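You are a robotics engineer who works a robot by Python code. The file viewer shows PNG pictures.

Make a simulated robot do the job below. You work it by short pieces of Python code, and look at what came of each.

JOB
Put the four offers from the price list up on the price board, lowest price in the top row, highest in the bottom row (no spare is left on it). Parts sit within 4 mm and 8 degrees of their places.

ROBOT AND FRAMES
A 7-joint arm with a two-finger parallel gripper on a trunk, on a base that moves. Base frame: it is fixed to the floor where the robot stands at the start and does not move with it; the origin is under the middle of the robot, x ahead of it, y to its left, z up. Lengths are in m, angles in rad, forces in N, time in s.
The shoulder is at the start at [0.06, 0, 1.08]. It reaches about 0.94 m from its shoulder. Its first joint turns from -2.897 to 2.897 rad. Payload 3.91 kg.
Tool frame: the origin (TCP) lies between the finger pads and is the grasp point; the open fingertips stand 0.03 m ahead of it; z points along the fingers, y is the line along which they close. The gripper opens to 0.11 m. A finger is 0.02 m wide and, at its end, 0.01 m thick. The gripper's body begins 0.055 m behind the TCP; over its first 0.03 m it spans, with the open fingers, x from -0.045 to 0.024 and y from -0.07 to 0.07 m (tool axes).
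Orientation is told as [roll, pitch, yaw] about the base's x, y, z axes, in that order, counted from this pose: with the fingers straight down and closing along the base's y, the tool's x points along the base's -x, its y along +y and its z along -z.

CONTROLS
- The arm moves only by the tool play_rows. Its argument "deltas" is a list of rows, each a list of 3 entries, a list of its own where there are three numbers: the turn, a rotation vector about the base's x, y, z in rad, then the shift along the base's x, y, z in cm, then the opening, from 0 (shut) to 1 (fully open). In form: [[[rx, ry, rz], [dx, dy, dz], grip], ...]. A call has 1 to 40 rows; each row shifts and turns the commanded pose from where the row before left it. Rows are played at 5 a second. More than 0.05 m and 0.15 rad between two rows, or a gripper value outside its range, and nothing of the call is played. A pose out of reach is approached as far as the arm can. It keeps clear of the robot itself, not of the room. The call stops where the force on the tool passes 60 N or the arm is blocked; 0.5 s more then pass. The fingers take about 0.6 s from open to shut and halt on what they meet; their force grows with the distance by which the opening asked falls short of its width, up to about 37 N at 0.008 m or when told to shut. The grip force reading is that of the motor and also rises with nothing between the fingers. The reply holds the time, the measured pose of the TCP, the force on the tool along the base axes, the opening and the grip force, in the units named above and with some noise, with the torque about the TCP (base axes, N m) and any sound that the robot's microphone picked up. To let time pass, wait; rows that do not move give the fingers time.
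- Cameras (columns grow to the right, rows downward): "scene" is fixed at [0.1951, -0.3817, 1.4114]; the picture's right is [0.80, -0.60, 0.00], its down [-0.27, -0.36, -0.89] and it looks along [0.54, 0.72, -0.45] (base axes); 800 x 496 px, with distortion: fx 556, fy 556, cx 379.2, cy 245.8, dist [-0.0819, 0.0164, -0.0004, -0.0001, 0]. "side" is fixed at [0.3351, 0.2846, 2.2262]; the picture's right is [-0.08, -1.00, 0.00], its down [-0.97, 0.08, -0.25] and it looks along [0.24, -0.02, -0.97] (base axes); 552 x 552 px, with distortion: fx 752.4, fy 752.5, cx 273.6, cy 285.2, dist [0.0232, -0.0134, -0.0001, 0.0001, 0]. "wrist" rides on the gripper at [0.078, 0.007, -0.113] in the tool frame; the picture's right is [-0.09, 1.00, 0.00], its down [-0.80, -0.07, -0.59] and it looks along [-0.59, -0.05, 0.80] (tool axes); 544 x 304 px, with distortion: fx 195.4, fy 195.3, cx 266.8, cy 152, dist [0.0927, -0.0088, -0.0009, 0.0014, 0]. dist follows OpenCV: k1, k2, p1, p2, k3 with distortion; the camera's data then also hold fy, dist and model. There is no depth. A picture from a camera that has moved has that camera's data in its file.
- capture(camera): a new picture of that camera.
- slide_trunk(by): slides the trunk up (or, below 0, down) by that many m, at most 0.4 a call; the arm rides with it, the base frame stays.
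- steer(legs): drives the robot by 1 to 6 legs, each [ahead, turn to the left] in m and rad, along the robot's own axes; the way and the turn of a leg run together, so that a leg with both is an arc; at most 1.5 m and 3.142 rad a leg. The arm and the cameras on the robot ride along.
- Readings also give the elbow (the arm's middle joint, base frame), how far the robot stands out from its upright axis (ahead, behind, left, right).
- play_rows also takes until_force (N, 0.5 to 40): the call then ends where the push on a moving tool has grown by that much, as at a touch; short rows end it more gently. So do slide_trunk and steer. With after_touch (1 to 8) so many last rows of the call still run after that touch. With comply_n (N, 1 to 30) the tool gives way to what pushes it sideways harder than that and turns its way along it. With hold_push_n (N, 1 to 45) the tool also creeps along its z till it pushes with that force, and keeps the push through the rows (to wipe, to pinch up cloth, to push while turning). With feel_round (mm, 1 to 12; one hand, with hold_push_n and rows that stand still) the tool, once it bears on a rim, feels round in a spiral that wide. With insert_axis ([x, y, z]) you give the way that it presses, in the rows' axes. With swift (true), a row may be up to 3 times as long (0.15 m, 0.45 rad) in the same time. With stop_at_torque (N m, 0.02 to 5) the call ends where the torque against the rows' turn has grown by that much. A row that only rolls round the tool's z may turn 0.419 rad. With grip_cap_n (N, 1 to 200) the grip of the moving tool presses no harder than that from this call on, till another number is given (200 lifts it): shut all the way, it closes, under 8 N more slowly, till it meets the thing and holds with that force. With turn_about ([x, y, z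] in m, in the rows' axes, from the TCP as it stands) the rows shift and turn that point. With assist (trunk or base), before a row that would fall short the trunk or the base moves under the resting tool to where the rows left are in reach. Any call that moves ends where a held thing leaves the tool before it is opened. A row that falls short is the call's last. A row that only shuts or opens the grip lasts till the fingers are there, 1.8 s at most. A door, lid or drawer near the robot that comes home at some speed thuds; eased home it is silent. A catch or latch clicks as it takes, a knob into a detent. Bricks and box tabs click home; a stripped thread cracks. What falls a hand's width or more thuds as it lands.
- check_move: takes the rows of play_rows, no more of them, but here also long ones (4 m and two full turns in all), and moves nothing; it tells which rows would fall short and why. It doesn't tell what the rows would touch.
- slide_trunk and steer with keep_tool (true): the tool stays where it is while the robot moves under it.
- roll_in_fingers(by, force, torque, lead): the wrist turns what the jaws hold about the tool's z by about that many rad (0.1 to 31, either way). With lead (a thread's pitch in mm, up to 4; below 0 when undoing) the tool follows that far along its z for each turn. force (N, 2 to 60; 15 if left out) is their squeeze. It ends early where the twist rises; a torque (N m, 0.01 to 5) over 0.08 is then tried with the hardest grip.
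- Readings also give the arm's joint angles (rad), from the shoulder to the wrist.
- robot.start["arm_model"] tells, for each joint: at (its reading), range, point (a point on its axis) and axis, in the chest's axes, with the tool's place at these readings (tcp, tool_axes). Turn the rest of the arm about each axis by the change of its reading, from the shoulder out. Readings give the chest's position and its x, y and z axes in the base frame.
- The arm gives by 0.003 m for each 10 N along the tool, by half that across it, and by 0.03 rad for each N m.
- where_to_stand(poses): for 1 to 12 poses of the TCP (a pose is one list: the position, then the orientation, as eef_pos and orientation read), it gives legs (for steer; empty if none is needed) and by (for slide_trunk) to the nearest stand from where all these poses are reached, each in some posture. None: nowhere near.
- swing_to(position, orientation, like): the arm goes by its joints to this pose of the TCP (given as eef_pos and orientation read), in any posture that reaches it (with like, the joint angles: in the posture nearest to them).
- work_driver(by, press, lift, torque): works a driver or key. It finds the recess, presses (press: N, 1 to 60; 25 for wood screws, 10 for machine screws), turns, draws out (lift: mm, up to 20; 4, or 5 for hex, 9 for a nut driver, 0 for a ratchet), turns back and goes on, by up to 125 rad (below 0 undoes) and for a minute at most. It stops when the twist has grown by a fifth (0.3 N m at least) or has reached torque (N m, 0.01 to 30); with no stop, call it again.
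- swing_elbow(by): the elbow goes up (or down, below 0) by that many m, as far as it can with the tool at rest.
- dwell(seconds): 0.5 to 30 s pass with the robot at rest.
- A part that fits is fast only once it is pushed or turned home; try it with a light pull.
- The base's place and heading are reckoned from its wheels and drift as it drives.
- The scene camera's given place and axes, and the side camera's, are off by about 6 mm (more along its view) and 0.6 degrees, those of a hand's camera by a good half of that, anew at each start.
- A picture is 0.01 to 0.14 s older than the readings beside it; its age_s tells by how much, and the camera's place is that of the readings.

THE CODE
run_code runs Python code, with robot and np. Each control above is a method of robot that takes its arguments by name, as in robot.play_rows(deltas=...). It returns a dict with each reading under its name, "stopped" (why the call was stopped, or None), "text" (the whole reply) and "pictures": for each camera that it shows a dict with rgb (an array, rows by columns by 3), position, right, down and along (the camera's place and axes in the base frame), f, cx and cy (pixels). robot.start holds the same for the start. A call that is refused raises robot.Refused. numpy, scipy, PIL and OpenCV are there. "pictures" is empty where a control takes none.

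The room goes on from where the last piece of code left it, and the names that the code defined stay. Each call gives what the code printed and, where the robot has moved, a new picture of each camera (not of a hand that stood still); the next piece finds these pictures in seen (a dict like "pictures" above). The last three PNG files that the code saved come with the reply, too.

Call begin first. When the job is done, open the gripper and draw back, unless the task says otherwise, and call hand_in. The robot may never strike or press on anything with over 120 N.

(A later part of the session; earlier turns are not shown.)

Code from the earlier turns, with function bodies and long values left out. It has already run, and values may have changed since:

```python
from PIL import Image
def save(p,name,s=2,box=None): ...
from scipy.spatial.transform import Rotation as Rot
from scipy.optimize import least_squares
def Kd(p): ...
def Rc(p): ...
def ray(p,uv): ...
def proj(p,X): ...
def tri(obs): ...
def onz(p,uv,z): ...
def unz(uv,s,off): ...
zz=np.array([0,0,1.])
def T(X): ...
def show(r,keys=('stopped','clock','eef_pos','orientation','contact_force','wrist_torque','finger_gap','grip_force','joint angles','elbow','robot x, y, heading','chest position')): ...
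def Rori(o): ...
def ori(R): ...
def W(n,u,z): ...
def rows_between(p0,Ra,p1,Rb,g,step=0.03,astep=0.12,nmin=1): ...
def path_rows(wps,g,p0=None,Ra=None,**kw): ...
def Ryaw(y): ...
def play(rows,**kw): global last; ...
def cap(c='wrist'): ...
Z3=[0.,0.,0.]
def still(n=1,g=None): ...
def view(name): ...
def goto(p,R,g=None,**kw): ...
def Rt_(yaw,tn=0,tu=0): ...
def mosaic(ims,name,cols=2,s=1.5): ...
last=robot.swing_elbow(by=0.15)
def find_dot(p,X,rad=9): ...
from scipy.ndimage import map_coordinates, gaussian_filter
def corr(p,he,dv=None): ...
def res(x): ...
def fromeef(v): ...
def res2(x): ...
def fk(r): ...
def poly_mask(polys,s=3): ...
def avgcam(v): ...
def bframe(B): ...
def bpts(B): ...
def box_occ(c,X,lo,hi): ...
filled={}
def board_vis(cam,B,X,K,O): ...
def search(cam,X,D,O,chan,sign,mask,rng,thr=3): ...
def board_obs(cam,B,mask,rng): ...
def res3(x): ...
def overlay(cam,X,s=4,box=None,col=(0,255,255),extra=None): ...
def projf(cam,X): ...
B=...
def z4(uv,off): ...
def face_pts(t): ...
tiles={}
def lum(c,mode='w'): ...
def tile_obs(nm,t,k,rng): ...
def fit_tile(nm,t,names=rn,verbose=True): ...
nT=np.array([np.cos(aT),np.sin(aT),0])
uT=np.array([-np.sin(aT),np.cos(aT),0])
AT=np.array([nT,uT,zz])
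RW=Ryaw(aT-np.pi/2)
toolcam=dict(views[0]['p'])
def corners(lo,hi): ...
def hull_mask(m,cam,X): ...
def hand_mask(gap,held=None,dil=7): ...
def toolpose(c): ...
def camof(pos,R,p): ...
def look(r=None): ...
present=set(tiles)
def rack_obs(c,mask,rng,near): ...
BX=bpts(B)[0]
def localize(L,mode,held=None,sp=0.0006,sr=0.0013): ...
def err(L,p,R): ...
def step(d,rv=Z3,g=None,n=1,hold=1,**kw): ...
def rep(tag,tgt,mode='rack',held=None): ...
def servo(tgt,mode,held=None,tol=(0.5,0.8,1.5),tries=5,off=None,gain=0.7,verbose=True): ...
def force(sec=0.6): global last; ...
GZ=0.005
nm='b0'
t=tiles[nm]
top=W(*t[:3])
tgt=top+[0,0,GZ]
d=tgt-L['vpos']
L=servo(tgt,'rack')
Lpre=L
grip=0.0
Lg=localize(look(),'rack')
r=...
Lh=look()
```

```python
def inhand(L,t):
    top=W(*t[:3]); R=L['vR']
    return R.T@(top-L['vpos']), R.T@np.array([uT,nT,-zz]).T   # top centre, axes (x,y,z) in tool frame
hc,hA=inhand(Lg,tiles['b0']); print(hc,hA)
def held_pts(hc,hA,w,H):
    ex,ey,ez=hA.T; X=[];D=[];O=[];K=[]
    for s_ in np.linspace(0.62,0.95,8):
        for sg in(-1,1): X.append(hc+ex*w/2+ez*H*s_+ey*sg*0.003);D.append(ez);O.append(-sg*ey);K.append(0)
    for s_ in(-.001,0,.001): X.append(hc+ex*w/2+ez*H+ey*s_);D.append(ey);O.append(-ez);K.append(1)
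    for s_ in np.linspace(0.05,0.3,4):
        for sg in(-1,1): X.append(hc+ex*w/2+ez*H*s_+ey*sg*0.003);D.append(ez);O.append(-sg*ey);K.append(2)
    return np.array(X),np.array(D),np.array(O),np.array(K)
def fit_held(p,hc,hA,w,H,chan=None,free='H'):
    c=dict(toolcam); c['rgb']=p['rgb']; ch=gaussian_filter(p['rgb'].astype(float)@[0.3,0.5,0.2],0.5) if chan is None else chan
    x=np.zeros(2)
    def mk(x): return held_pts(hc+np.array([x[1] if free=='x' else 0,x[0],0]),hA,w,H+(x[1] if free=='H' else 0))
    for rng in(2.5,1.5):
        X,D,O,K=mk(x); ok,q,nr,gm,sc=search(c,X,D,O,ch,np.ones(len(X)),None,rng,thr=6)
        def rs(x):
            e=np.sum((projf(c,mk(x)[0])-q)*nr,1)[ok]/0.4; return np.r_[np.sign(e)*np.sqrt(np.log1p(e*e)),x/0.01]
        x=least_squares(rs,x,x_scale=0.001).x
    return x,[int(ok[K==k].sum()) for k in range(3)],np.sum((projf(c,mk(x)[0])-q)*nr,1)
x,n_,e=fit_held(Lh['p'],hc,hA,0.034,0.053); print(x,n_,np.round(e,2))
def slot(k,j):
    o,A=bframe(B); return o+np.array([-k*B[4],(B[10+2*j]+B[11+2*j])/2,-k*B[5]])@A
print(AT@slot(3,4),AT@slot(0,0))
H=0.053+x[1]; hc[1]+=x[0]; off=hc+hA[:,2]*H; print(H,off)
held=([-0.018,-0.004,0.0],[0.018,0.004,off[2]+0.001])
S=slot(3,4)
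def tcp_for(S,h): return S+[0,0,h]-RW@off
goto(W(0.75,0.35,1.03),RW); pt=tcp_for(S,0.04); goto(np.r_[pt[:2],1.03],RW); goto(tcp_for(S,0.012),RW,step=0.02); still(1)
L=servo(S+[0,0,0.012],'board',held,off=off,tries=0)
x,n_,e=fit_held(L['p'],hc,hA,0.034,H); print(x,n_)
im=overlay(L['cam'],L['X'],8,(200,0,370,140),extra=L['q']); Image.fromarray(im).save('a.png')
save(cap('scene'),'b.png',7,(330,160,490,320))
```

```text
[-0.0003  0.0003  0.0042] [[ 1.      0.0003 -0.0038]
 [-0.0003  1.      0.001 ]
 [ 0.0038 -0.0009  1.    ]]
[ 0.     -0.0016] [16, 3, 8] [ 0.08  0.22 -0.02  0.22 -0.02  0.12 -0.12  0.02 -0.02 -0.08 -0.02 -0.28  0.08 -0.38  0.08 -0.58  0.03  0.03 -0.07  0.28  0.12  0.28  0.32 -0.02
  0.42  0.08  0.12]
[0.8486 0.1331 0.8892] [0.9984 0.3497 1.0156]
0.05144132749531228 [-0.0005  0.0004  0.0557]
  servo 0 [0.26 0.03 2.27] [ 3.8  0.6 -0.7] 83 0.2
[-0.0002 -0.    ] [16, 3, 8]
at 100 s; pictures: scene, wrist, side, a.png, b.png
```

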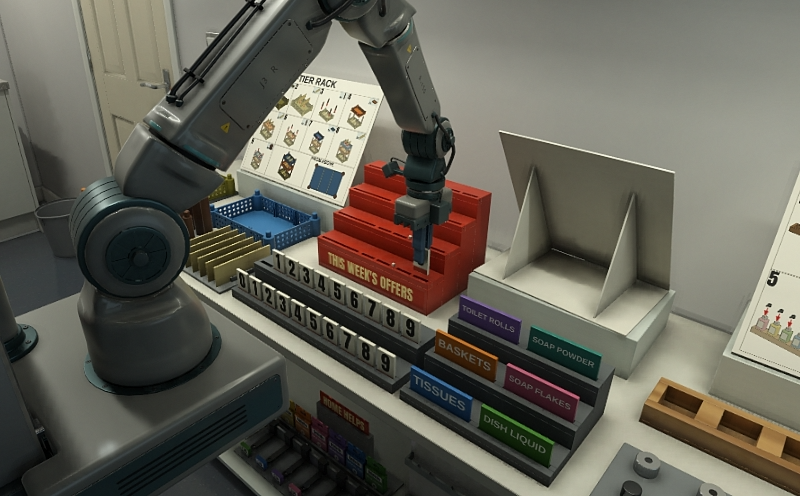

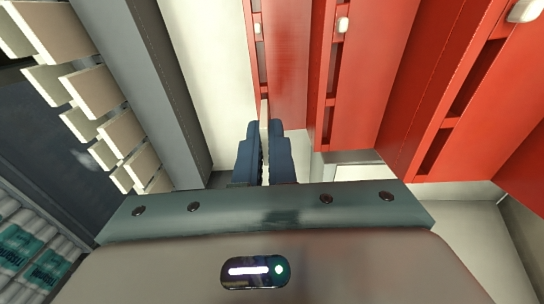

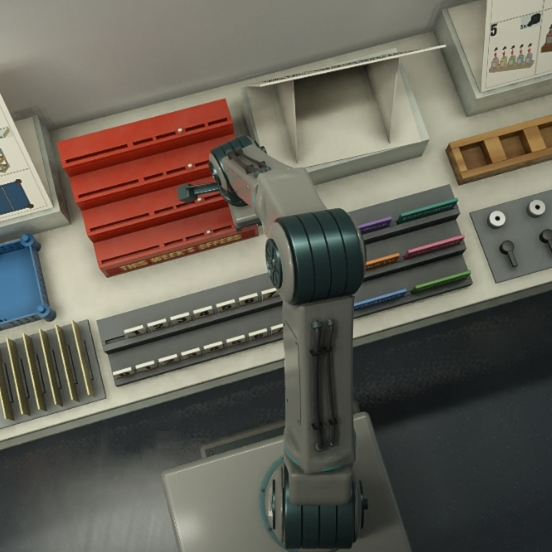

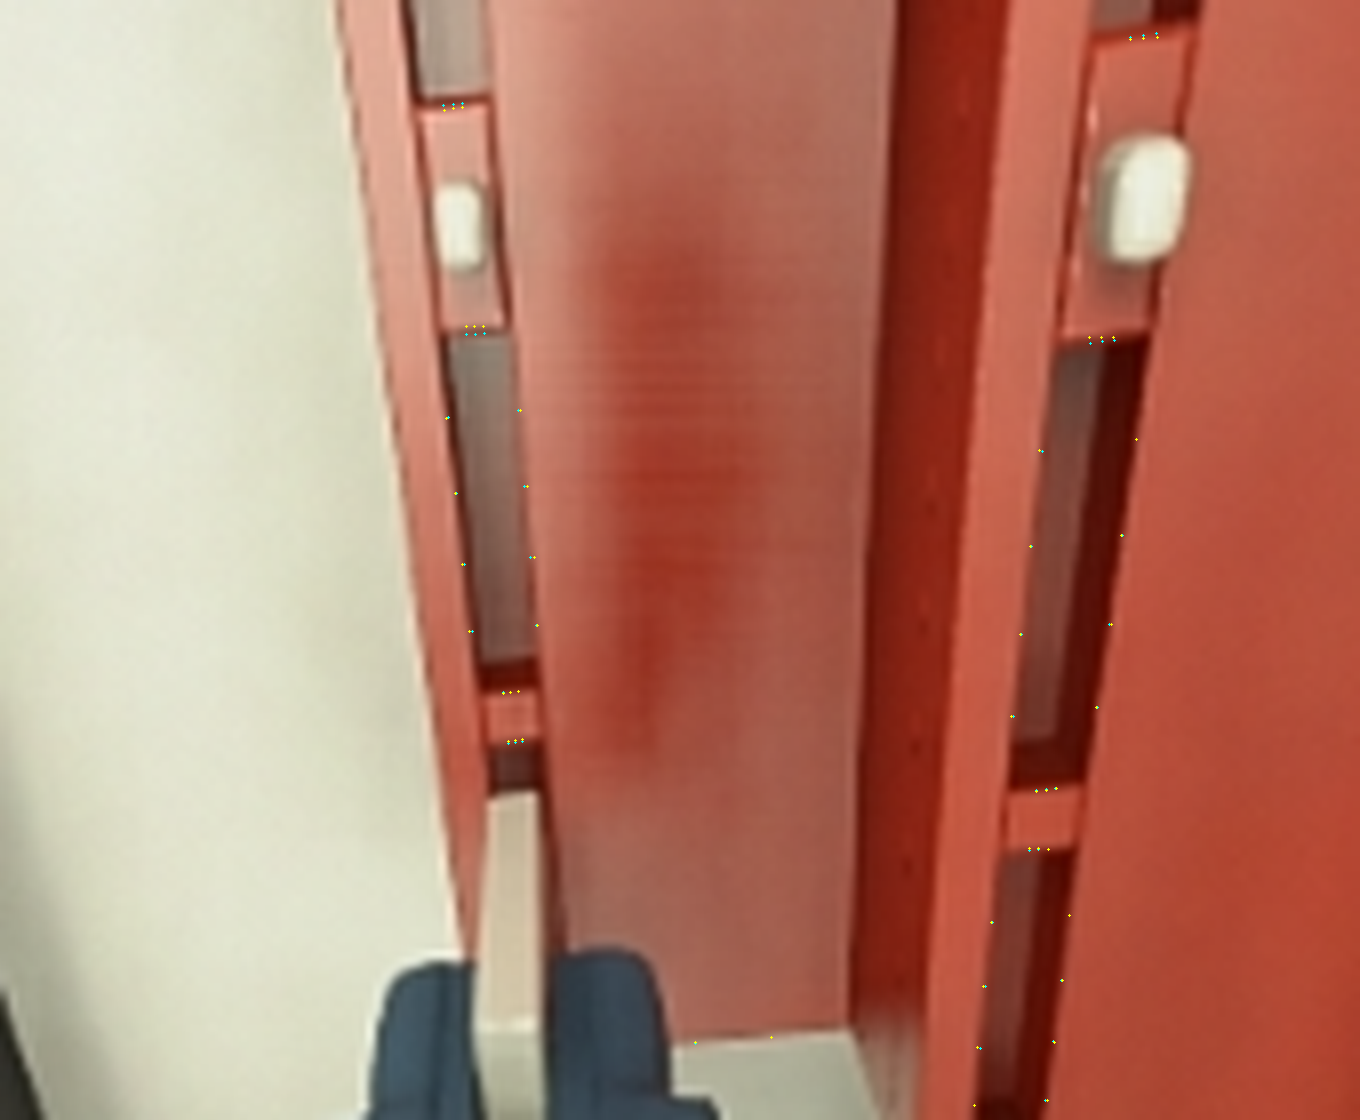

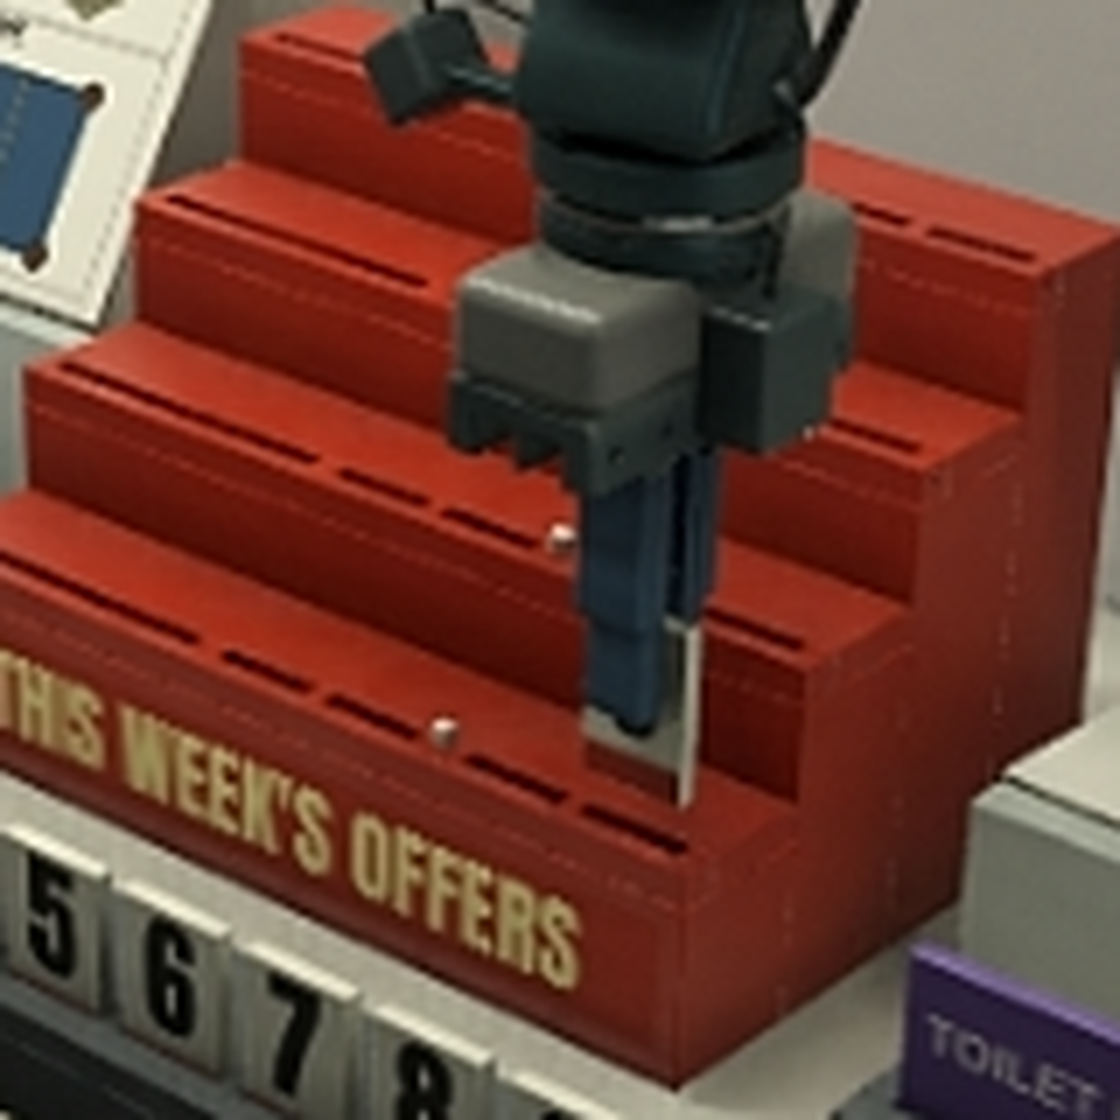

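```python
r=step([0,0,-0.011],n=4,until_force=3); print(r['stopped'])
L=servo(S+[0,0,0.003],'board',held,off=off,tol=(0.4,0.4,1.2),tries=6)
r=step([0,0,-0.016],n=10,hold=0,until_force=3); print(r['text'])
print(force()); L=servo(S,'board',held,off=off,tries=0)
im=overlay(L['cam'],None,8,(200,20,370,140)); Image.fromarray(im).save('a.png')
save(cap('scene'),'b.png',10,(380,220,470,320))
```

```text
None
  servo 0 [-0.26  0.95 -0.12] [ 4.2  1.2 -0.4] 77 0.19
  servo 1 [ 0.41 -0.5  -0.29] [ 4.1 -0.4 -0.2] 72 0.18
  servo 2 [-0.24 -0.05 -0.46] [ 3.3  1.9 -0.5] 77 0.18
STOPPED stopped in row 10: the force on the tool changed by as much as was asked; the commanded pose now lies on the row's line, as far along as the tool got
clock: 105.3
eef_pos: [0.8021, 0.3064, 0.933]
orientation: [-0.002, 0.004, -1.362]
contact_force: [0.1, 0.5, 1.3]
wrist_torque: [0.02, 0.05, -0.02]
finger_gap: 0.0053
grip_force: 35.2
joint angles: [0.269, 0.75, 0.284, 1.819, -0.33, 0.618, 1.782]
elbow: [0.5863, 0.2191, 1.4013]
joints allow a turn about the tool's z of: [2.269, -5.411]
trunk travel left (down, up): [-0.595, 0.015]
robot x, y, heading: [0.2395, 0.2148, 0.203]
stands out: [0.624, 0.255, 0.258, 0.258]
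chest position: [0.2408, 0.2154, 1.1493]
chest axes: [[0.9786, 0.2059, 0.0], [-0.2059, 0.9786, 0.0], [0.0, 0.0, 1.0]]
stopped in row 10: the force on the tool changed by as much as was asked; the commanded pose now lies on the row's line, as far along as the tool got
[-0.2579 -0.2519  0.8   ]
  servo 0 [ -0.23   0.56 -11.46] [ 4.3  1.4 -0.8] 64 0.21
at 106 s; pictures: scene, wrist, side, a.png, b.png
```

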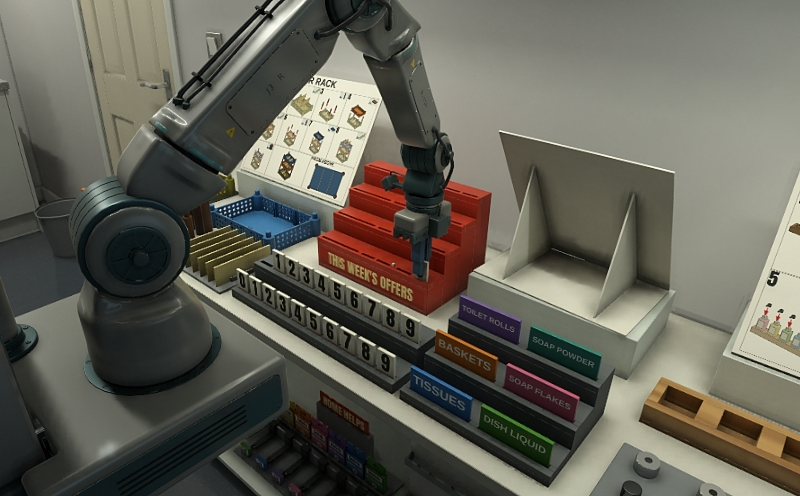

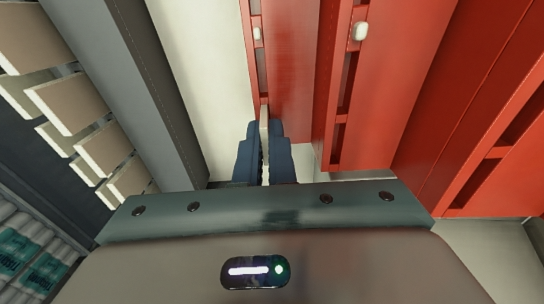

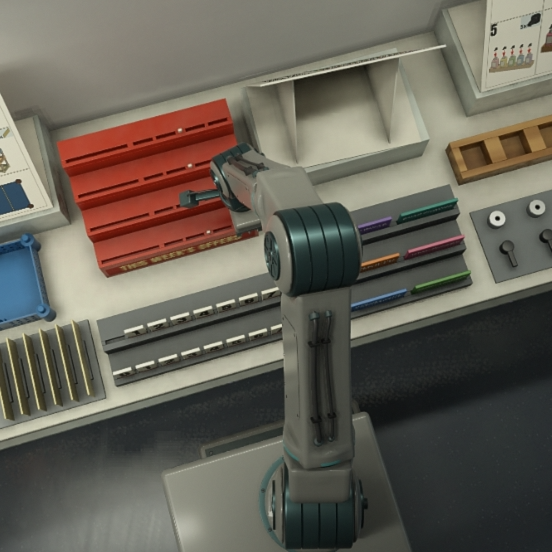

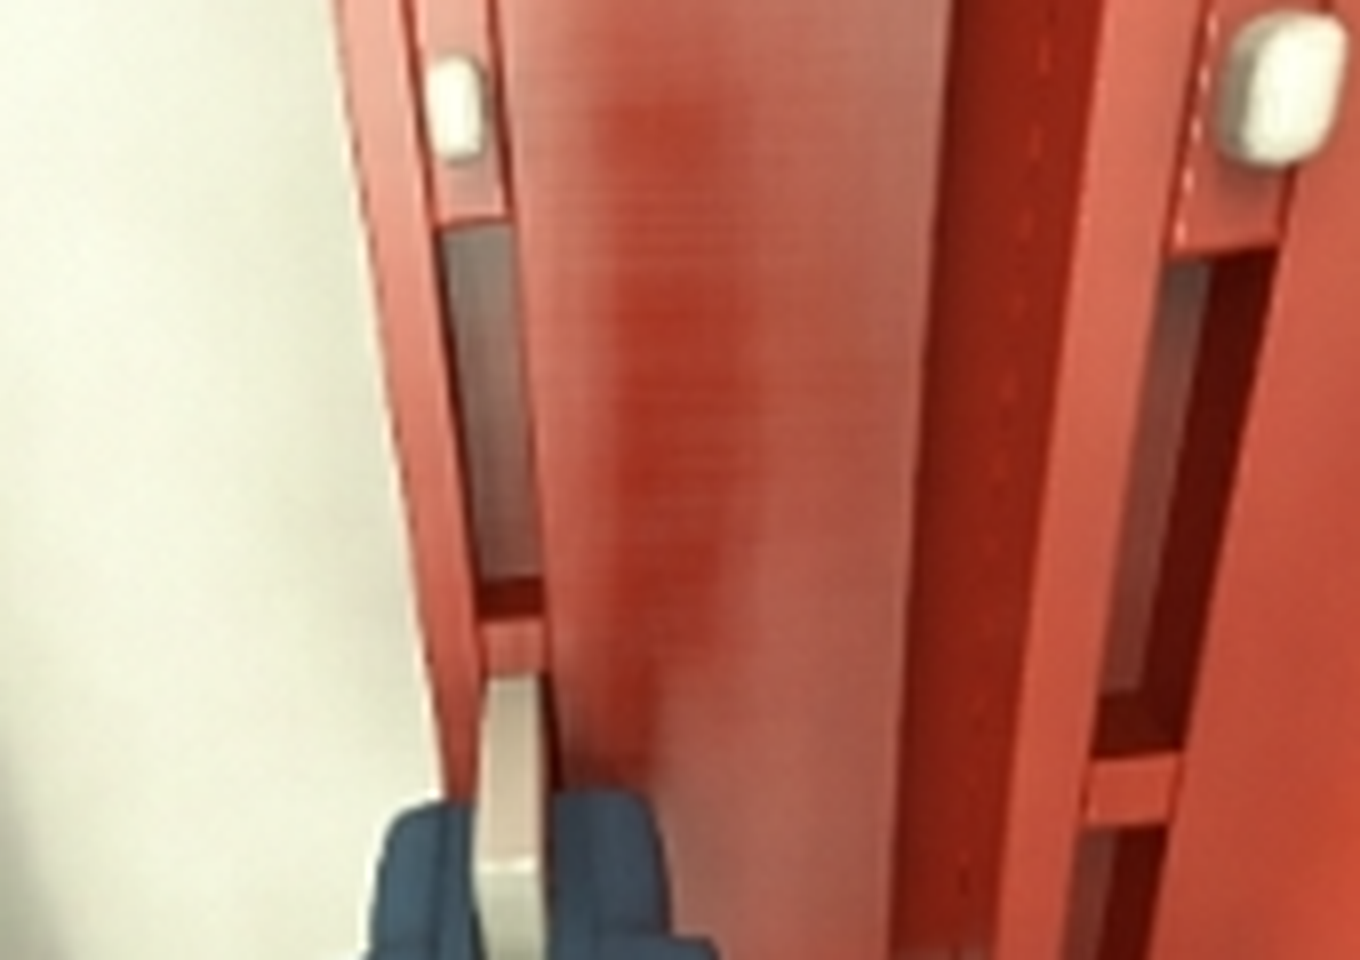

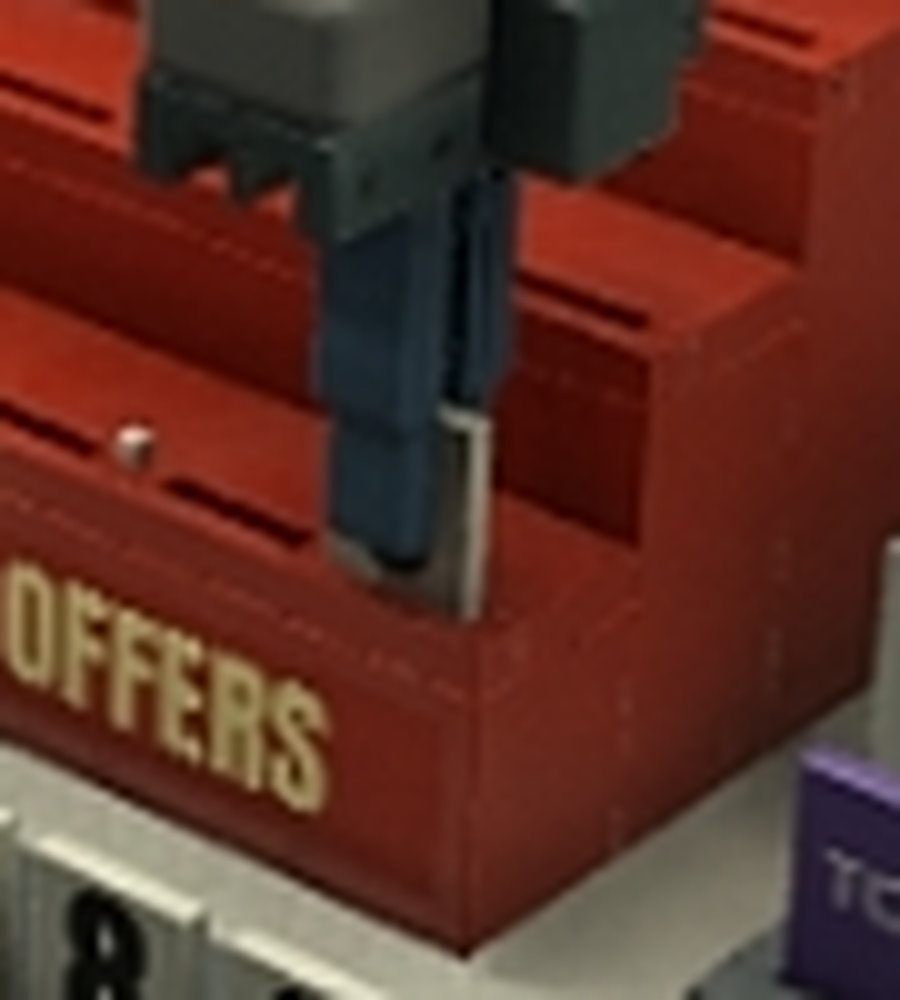

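```python
grip=0.2; still(3); print(last['finger_gap'])
r=step([0,0,0.04],n=4,until_force=6); print(r['stopped'])
filled[(3,4)]='b0'
L=localize(look(),'board')
def check_placed(L,k,j,w=0.034):
    S=slot(k,j); t=np.r_[T(S)[:2],S[2]+0.040,0.0102,w,0.006]
    return face_pts(t)[0]
Image.fromarray(overlay(L['cam'],check_placed(L,3,4),8,(200,20,370,170),col=(0,0,255))).save('a.png')
step([0,0,0.04],n=2)
save(cap('scene'),'b.png',10,(380,220,470,320))
```

```text
0.0219
None
at 110 s; pictures: scene, wrist, side, a.png, b.png
```

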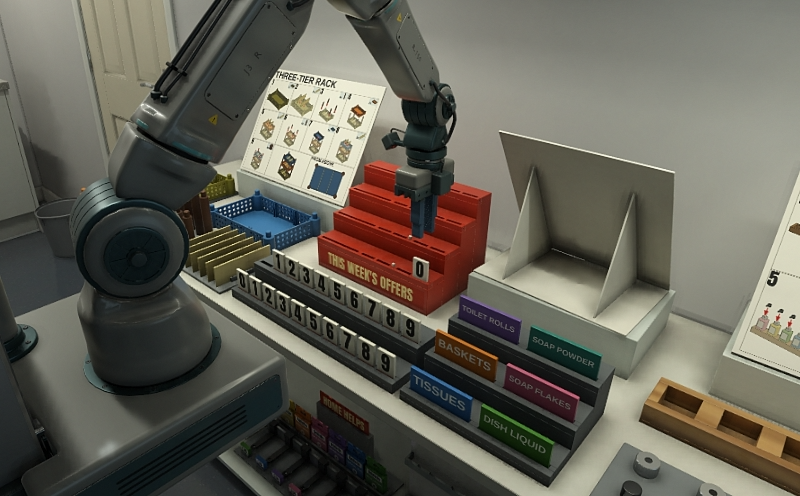

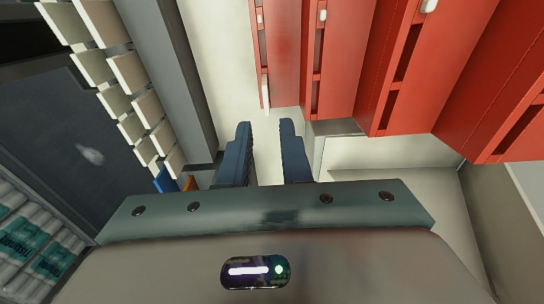

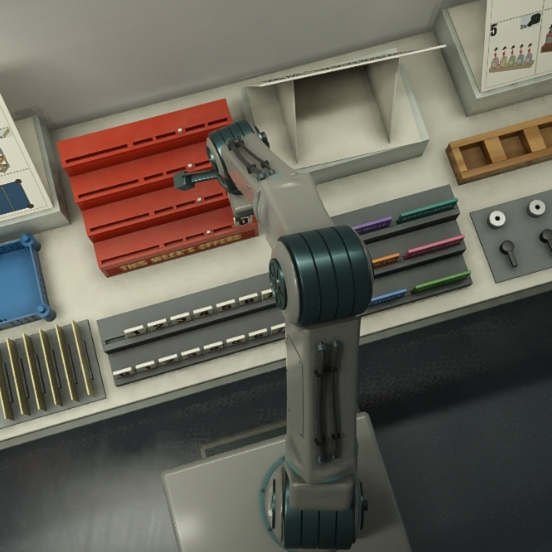

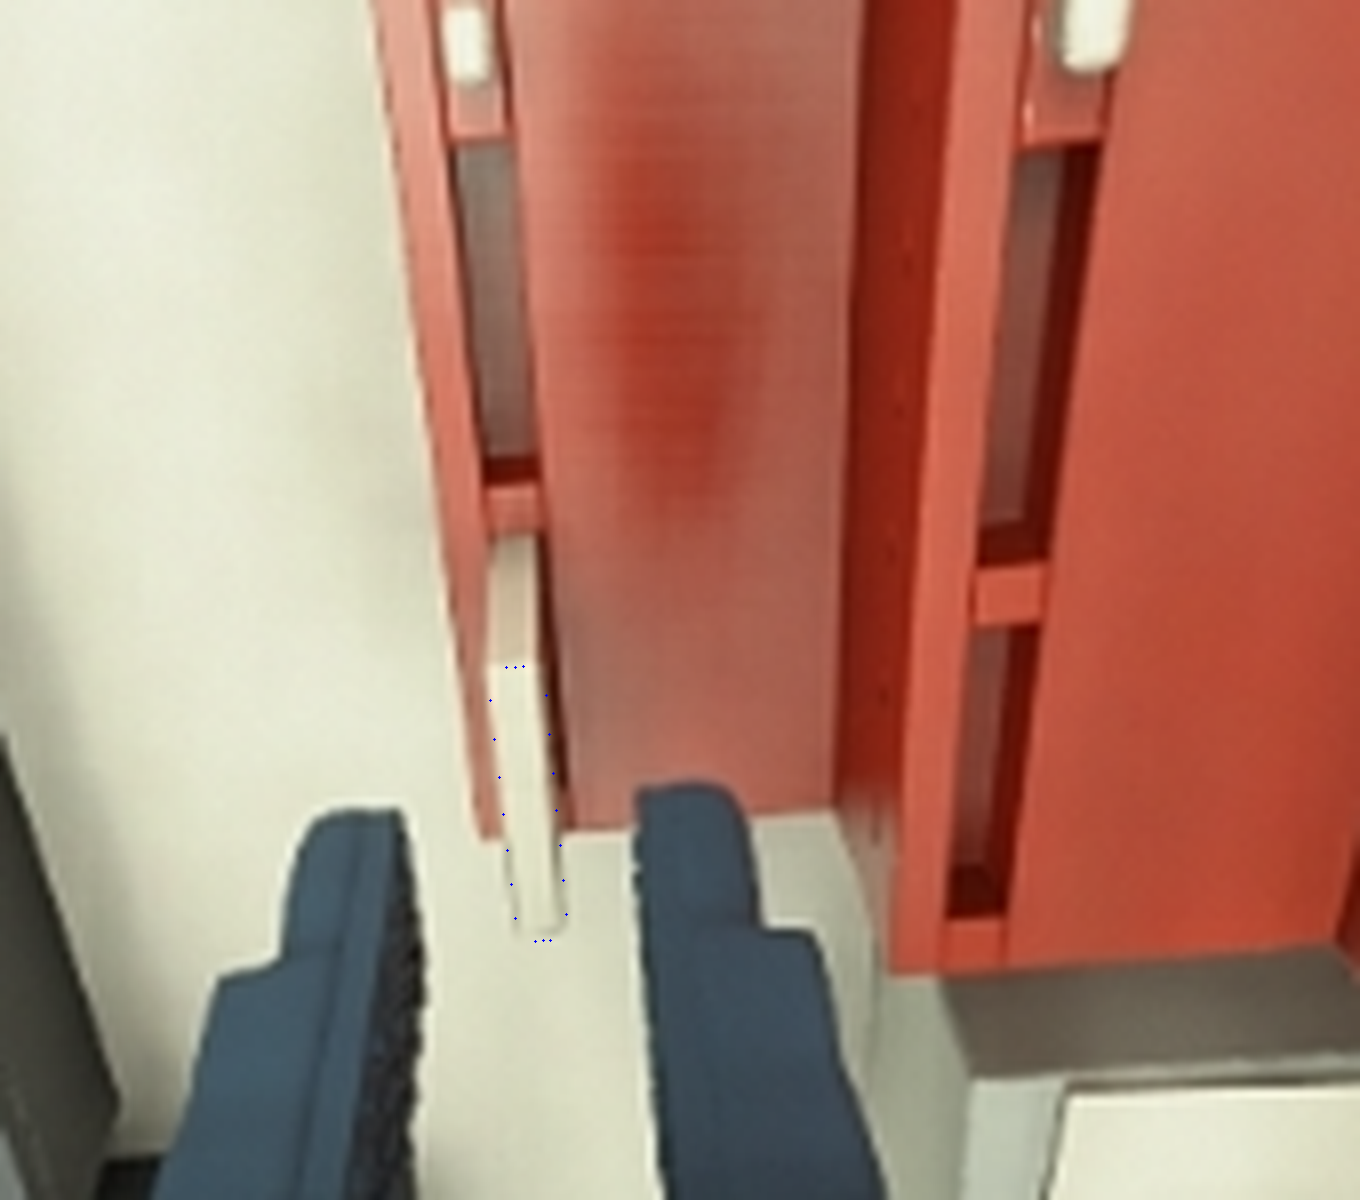

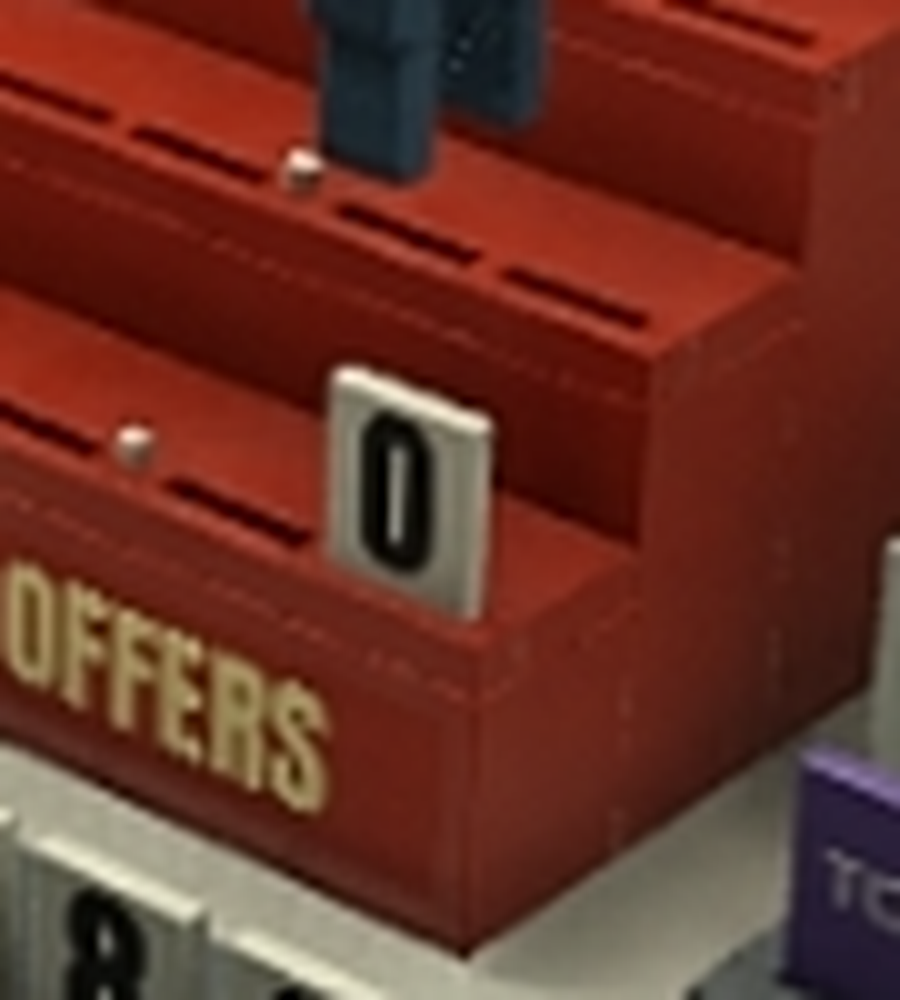

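```python
HD=0.0514
class Halt(Exception): pass
def chk(r,what):
    if r['stopped']: raise Halt(what+': '+str(r['stopped']))
    for ln in r['text'].split('\n'):
        if any(w_ in ln.lower() for w_ in('sound','heard','thud','click','out of reach','left the tool')): print('  NOTE',what,ln)
def here(): return T(last['eef_pos'])
def travel(dst,zsafe,via=True):
    # dst: world TCP at the end of the level run
    a=here(); b=T(dst); wps=[]
    if a[2]<zsafe-0.004: wps.append(W(a[0],a[1],zsafe))
    z=max(zsafe,0)
    if a[0]>0.8 and b[0]<0.8: wps.append(W(0.78,a[1] if a[1]>0.2 or b[1]<0.1 else max(a[1],min(b[1],0.2)),max(z,a[2])))
    if a[0]<0.8 and b[0]>0.8: wps.append(W(0.77,b[1],z))
    wps.append(np.array(dst))
    chk(play(path_rows([(p,RW) for p in wps],grip,step=0.025)),'travel')
Hd={}
def pick(nm,verbose=False):
    global grip
    t=tiles[nm]; top=W(*t[:3]); tgt=top+[0,0,GZ]; grip=0.2
    zs=max(here()[2],1.01 if t[4]<0.05 else 1.03)
    travel(np.r_[top[:2],max(top[2]+0.075,1.0)],zs)
    chk(goto(top+[0,0,0.042],RW,step=0.015),'hover'); still(1)
    L=localize(look(),'rack'); e=AT@(L['vpos']-tgt)*1000
    if L['n']<12 or np.abs(e[:2]).max()>4: raise Halt(f'hover off {e} {L["n"]}')
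    chk(step(tgt-L['vpos'],n=8,until_force=6),'down')
    L=servo(tgt,'rack',tol=(0.7,1.0,1.5),tries=4,verbose=verbose); Lpre=L
    grip=0.0; play([[Z3,Z3,0.0]]*2); still(2); f=force()
    gap=last['finger_gap']
    Lg=localize(look(),'rack')
    print(f'pick {nm}: pre',np.round(Lpre['e'],1),'shut',np.round(err(Lg,tgt,RW)[0],1),np.round(err(Lg,tgt,RW)[1],1),'gap',gap,'f',np.round(f,1),Lg['n'])
    if not 0.004<gap<0.007: raise Halt('gap')
    chk(step([0,0,0.018],n=5,hold=0,until_force=10),'draw')
    present.discard(nm)
    chk(step([0,0,0.055],n=3),'lift')
    hc,hA=inhand(Lg,t); hc[1]=0.0003; hA=Rot.from_rotvec([0,Rot.from_matrix(hA).as_rotvec()[1],0]).as_matrix()
    Hd.update(nm=nm,hc=hc,hA=hA,w=t[4],Lg=Lg,Lpre=Lpre)
def measure_held(p,verbose=True):
    w=Hd['w']
    x,n_,e=fit_held(p,Hd['hc'],Hd['hA'],w,HD,free='x')
    if verbose: print('  held dy,dx mm',np.round(x*1000,2),n_)
    return x,n_
def set_off(x):
    Hd['off']=Hd['hc']+Hd['hA'][:,2]*HD+np.array([x[1],x[0],0])
    Hd['held']=([-Hd['w']/2-0.001,-0.004,0.0],[Hd['w']/2+0.001,0.004,Hd['off'][2]+0.001])
def carry(k,j):
    S=slot(k,j); set_off([0,0]); zs=max(S[2]+0.115,1.03,here()[2])
    pt=S-RW@Hd['off']
    travel(np.r_[pt[:2],zs],zs)
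    return S
def approach(k,j):
    S=slot(k,j); pt=S+[0,0,0.05]-RW@Hd['off']
    if here()[2]>pt[2]+0.01: chk(goto(pt,RW,step=0.015),'lower')
    still(1); L=servo(S+[0,0,0.05],'board',Hd['held'],off=Hd['off'],tries=0,verbose=False)
    x1,n1=measure_held(L['p'])
    if L['n']<25 or np.abs(L['e'][:2]).max()>4: raise Halt(f'approach off {L["e"]} {L["n"]}')
    chk(step(-(AT.T@L['e'])/1000+[0,0,-0.038],n=8,until_force=4),'approach')
    L=servo(S+[0,0,0.012],'board',Hd['held'],off=Hd['off'],tries=0,verbose=False)
    x2,n2=measure_held(L['p'])
    good=[x for x,n_ in((x1,n1),(x2,n2)) if n_[1]>=2 and n_[0]>=8]
    x=np.mean(good,0) if good else np.zeros(2)
    if np.abs(x).max()>0.0018: raise Halt('tile shifted in hand')
    x[0]*=0.5; set_off(x); Hd['L']=L
def insert(k,j,verbose=True):
    S=slot(k,j); off=Hd['off']; held=Hd['held']
    L=servo(S+[0,0,0.003],'board',held,off=off,tries=0,verbose=False)
    chk(step(-(AT.T@L['e'])/1000,n=4,until_force=3),'to rim')
    for att in range(4):
        L=servo(S+[0,0,0.0025],'board',held,off=off,tol=(0.4,0.4,1.2),tries=7,verbose=False); e0=L['e']
        r=step([0,0,-0.018],n=12,hold=0,until_force=3); f=force()
        L=servo(S,'board',held,off=off,tries=0,verbose=False)
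        print(f'  try {att}: aim',np.round(e0,2),'-> at',np.round(L['e'],2),np.round(L['er'],1),'f',np.round(f,1),'stop' if r['stopped'] else 'no stop')
        if -10<L['e'][2]<-2.5:
            r=step([0,0,(-0.0135-L['e'][2]/1000)],n=8,hold=0,until_force=6); f=force()
            L=servo(S,'board',held,off=off,tries=0,verbose=False); print('    pushed on',np.round(L['e'],2),'f',np.round(f,1))
        if L['e'][2]<=-10: Hd['L']=L; return True
        if L['e'][2]<-2.5: raise Halt('stuck part way')
        step([0,0,0.003])
    raise Halt('not in')
def release(k,j):
    global grip
    grip=0.2; still(3)
    chk(step([0,0,0.04],n=4,until_force=6),'rise')
    filled[(k,j)]=Hd['nm']
    L=localize(look(),'board'); Hd['Lafter']=L
    chk(step([0,0,0.035],n=2,hold=0),'rise2')
    return overlay(L['cam'],check_placed(L,k,j,Hd['w']),4,(215,0,325,170),col=(0,0,255))
def do(nm,k,j):
    pick(nm); carry(k,j); approach(k,j); insert(k,j); return release(k,j)
im=do('b4',3,3); Image.fromarray(im).save('a.png')
save(cap('scene'),'b.png',5,(300,140,510,330))
```

```text
pick b4: pre [ 0.3  0.3 -0. ] shut [ 0.4  0.6 -0.1] [ 4.5 -0.1  0.6] gap 0.0052 f [1.2 1.1 1. ] 94
  held dy,dx mm [-0.16 -0.28] [16, 3, 7]
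  held dy,dx mm [-0.22 -0.23] [16, 3, 8]
STOPPED stopped in row 12: the force on the tool changed by as much as was asked; the commanded pose now lies on the row's line, as far along as the tool got
  try 0: aim [0.19 0.24 0.85] -> at [  0.6    0.26 -11.7 ] [3.8 6.1 0.4] f [ 0.5 -0.7 -0.3] stop
at 136 s; pictures: scene, wrist, side, a.png, b.png
```

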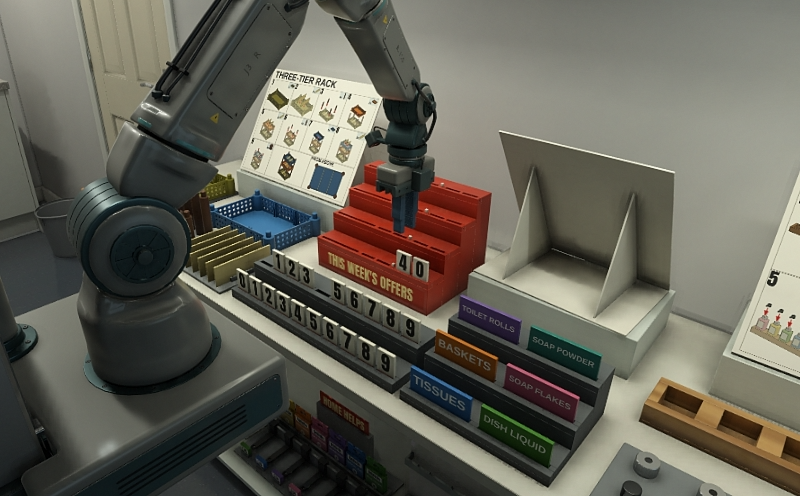

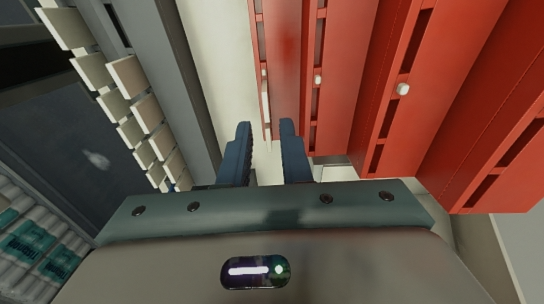

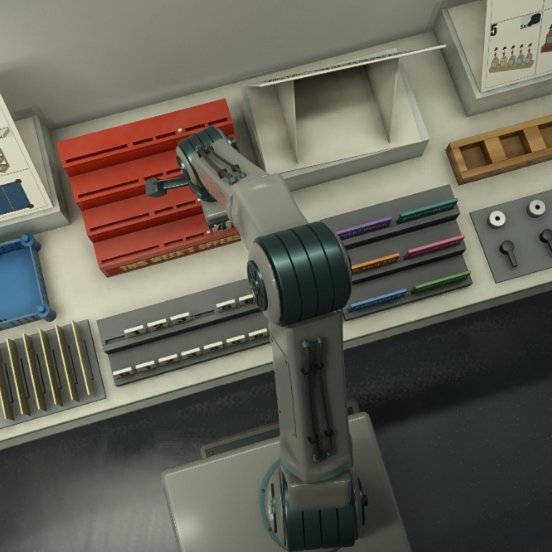

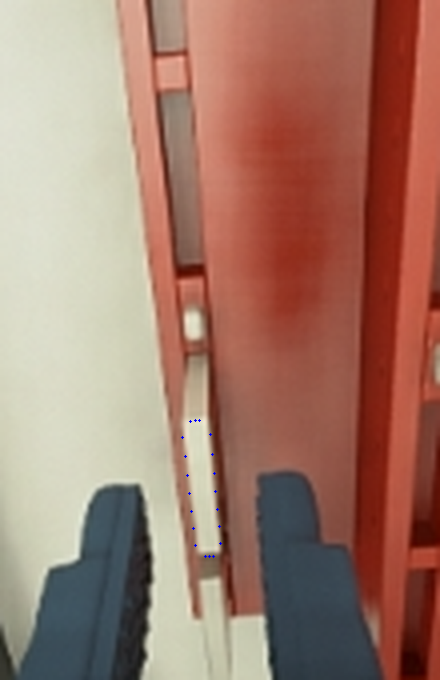

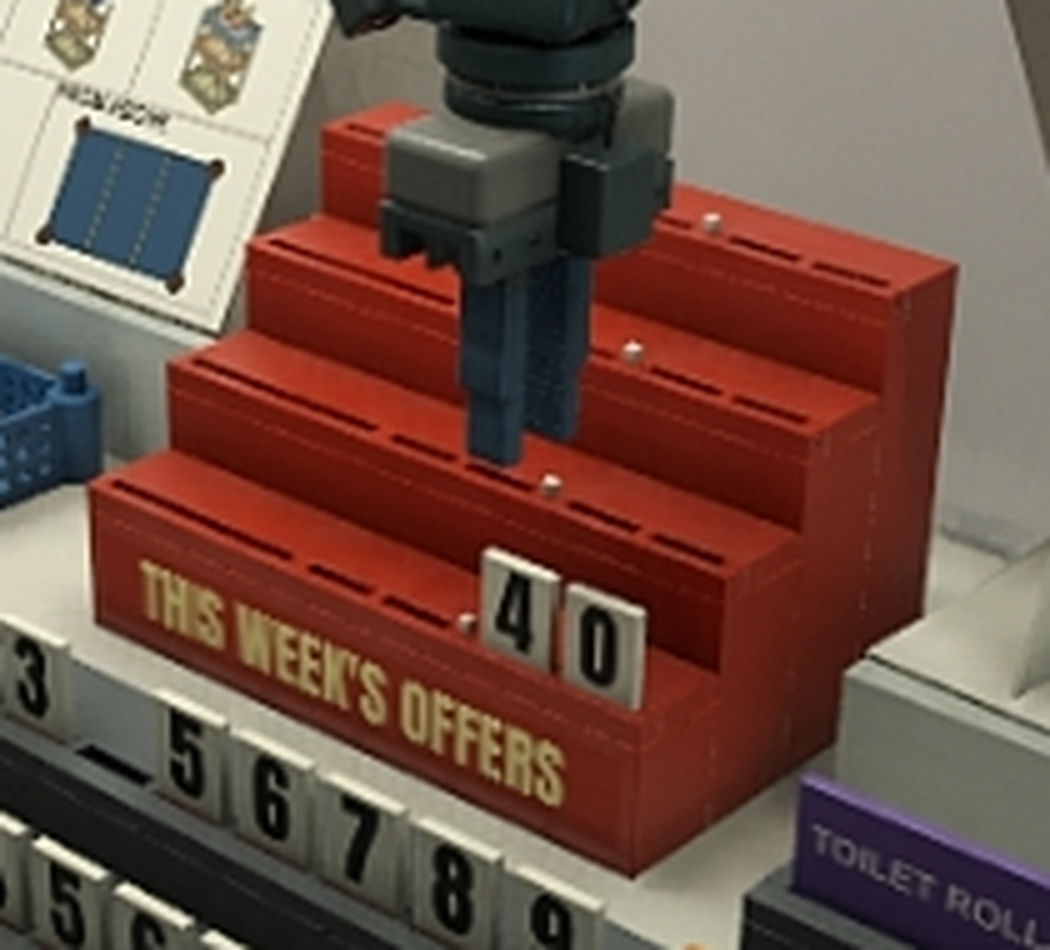

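```python
def play(rows,**kw):
    global last
    for i in range(0,len(rows),40):
        last=robot.play_rows(deltas=rows[i:i+40],**kw)
        if last['stopped']:
            if 'as much as was asked' not in last['stopped']: print('STOPPED',last['stopped'])
            break
    return last
ims=[do('b7',3,2),do('b3',3,1)]
mosaic(ims,'a.png',2,1); save(cap('scene'),'b.png',5,(300,140,510,330))
```

```text
pick b7: pre [ 0.  -0.4 -0.7] shut [ 0.1 -0.1  0.1] [ 2.1  2.8 -3.8] gap 0.0052 f [ 0.1  0.5 -0.5] 99
  held dy,dx mm [-0.39 -0.25] [16, 3, 7]
  held dy,dx mm [-0.38 -0.23] [16, 3, 8]
  try 0: aim [ 0.4   0.21 -0.28] -> at [ -0.09  -0.12 -11.98] [-2.1 -1.5  1.9] f [0.8 0.  0.3] stop
pick b3: pre [-0.5  0.5  1. ] shut [-0.6 -0.2  1. ] [ 0.7  4.6 -3.4] gap 0.005 f [-0.1 -0.4  0.2] 98
  held dy,dx mm [-0.13 -0.85] [16, 3, 7]
  held dy,dx mm [-0.18 -0.89] [16, 3, 8]
  try 0: aim [-0.23  0.02 -0.23] -> at [ -0.24   0.18 -11.59] [-3.5 -4.7  4.5] f [ 0.9 -2.1 -0.2] stop
at 191 s; pictures: scene, wrist, side, a.png, b.png
```

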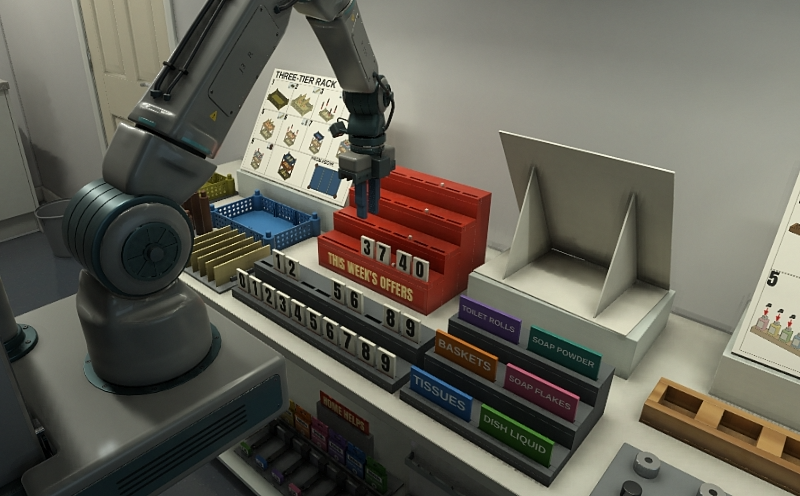

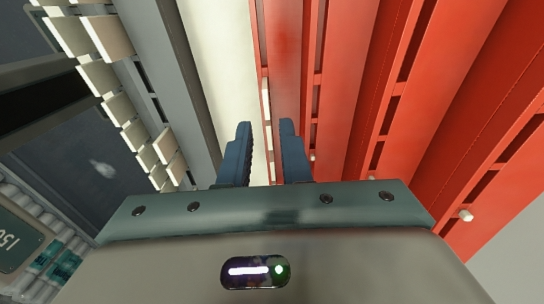

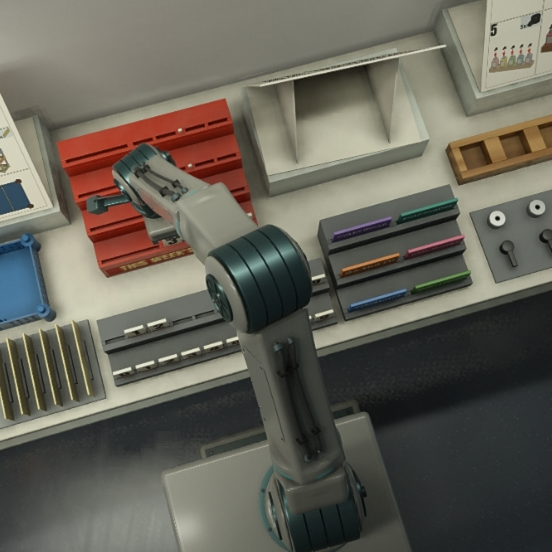

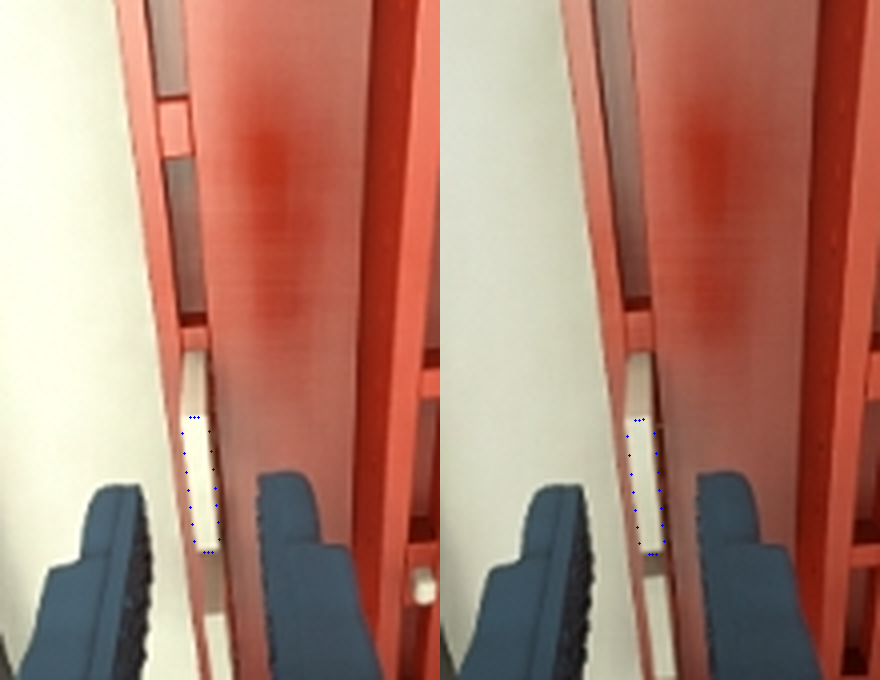

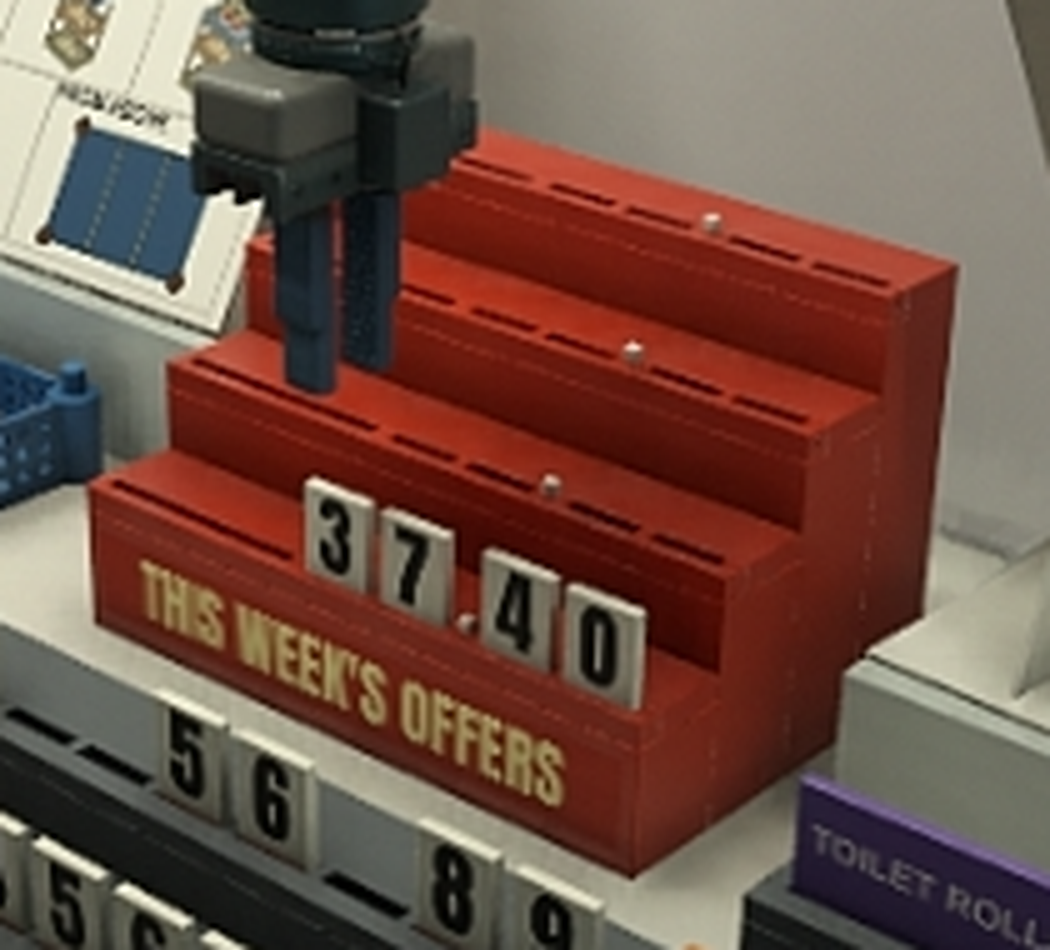

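```python
pick('green',verbose=True); print(Hd['hc'],Rot.from_matrix(Hd['hA']).as_rotvec())
S=carry(3,0); chk(goto(S+[0,0,0.03]-RW@Hd['off'],RW,step=0.015),'lower'); still(1)
L=servo(S+[0,0,0.03],'board',Hd['held'],off=Hd['off'],tries=0)
tc=dict(toolcam); 
def ov_held(p,s=8,box=(220,0,310,190)):
    c=dict(toolcam); c['rgb']=p['rgb']; return overlay(c,held_pts(Hd['hc'],Hd['hA'],Hd['w'],HD)[0],s,box,col=(0,0,255))
mosaic([overlay(Hd['Lpre']['cam'],face_pts(tiles['green'])[0],6,(220,0,310,190),col=(255,0,0)),ov_held(Hd['Lg']['p'],6),ov_held(L['p'],6)],'a.png',3,1)
save(cap('scene'),'b.png',6,(280,130,460,300))
```

```text
servo 0 [-0.46  0.62  0.72] [-5.8 -2.2 -4.5] 50 0.33
pick green: pre [-0.5  0.6  0.7] shut [-0.3  0.4  0.6] [-6.1 -2.6 -3.3] gap 0.0052 f [-0.9  0.3  0.3] 39
[-0.0004  0.0003  0.0056] [0.     0.0061 0.    ]
  servo 0 [0.69 0.04 1.06] [-0.3  1.8  2.7] 70 0.18
at 213 s; pictures: scene, wrist, side, a.png, b.png
```

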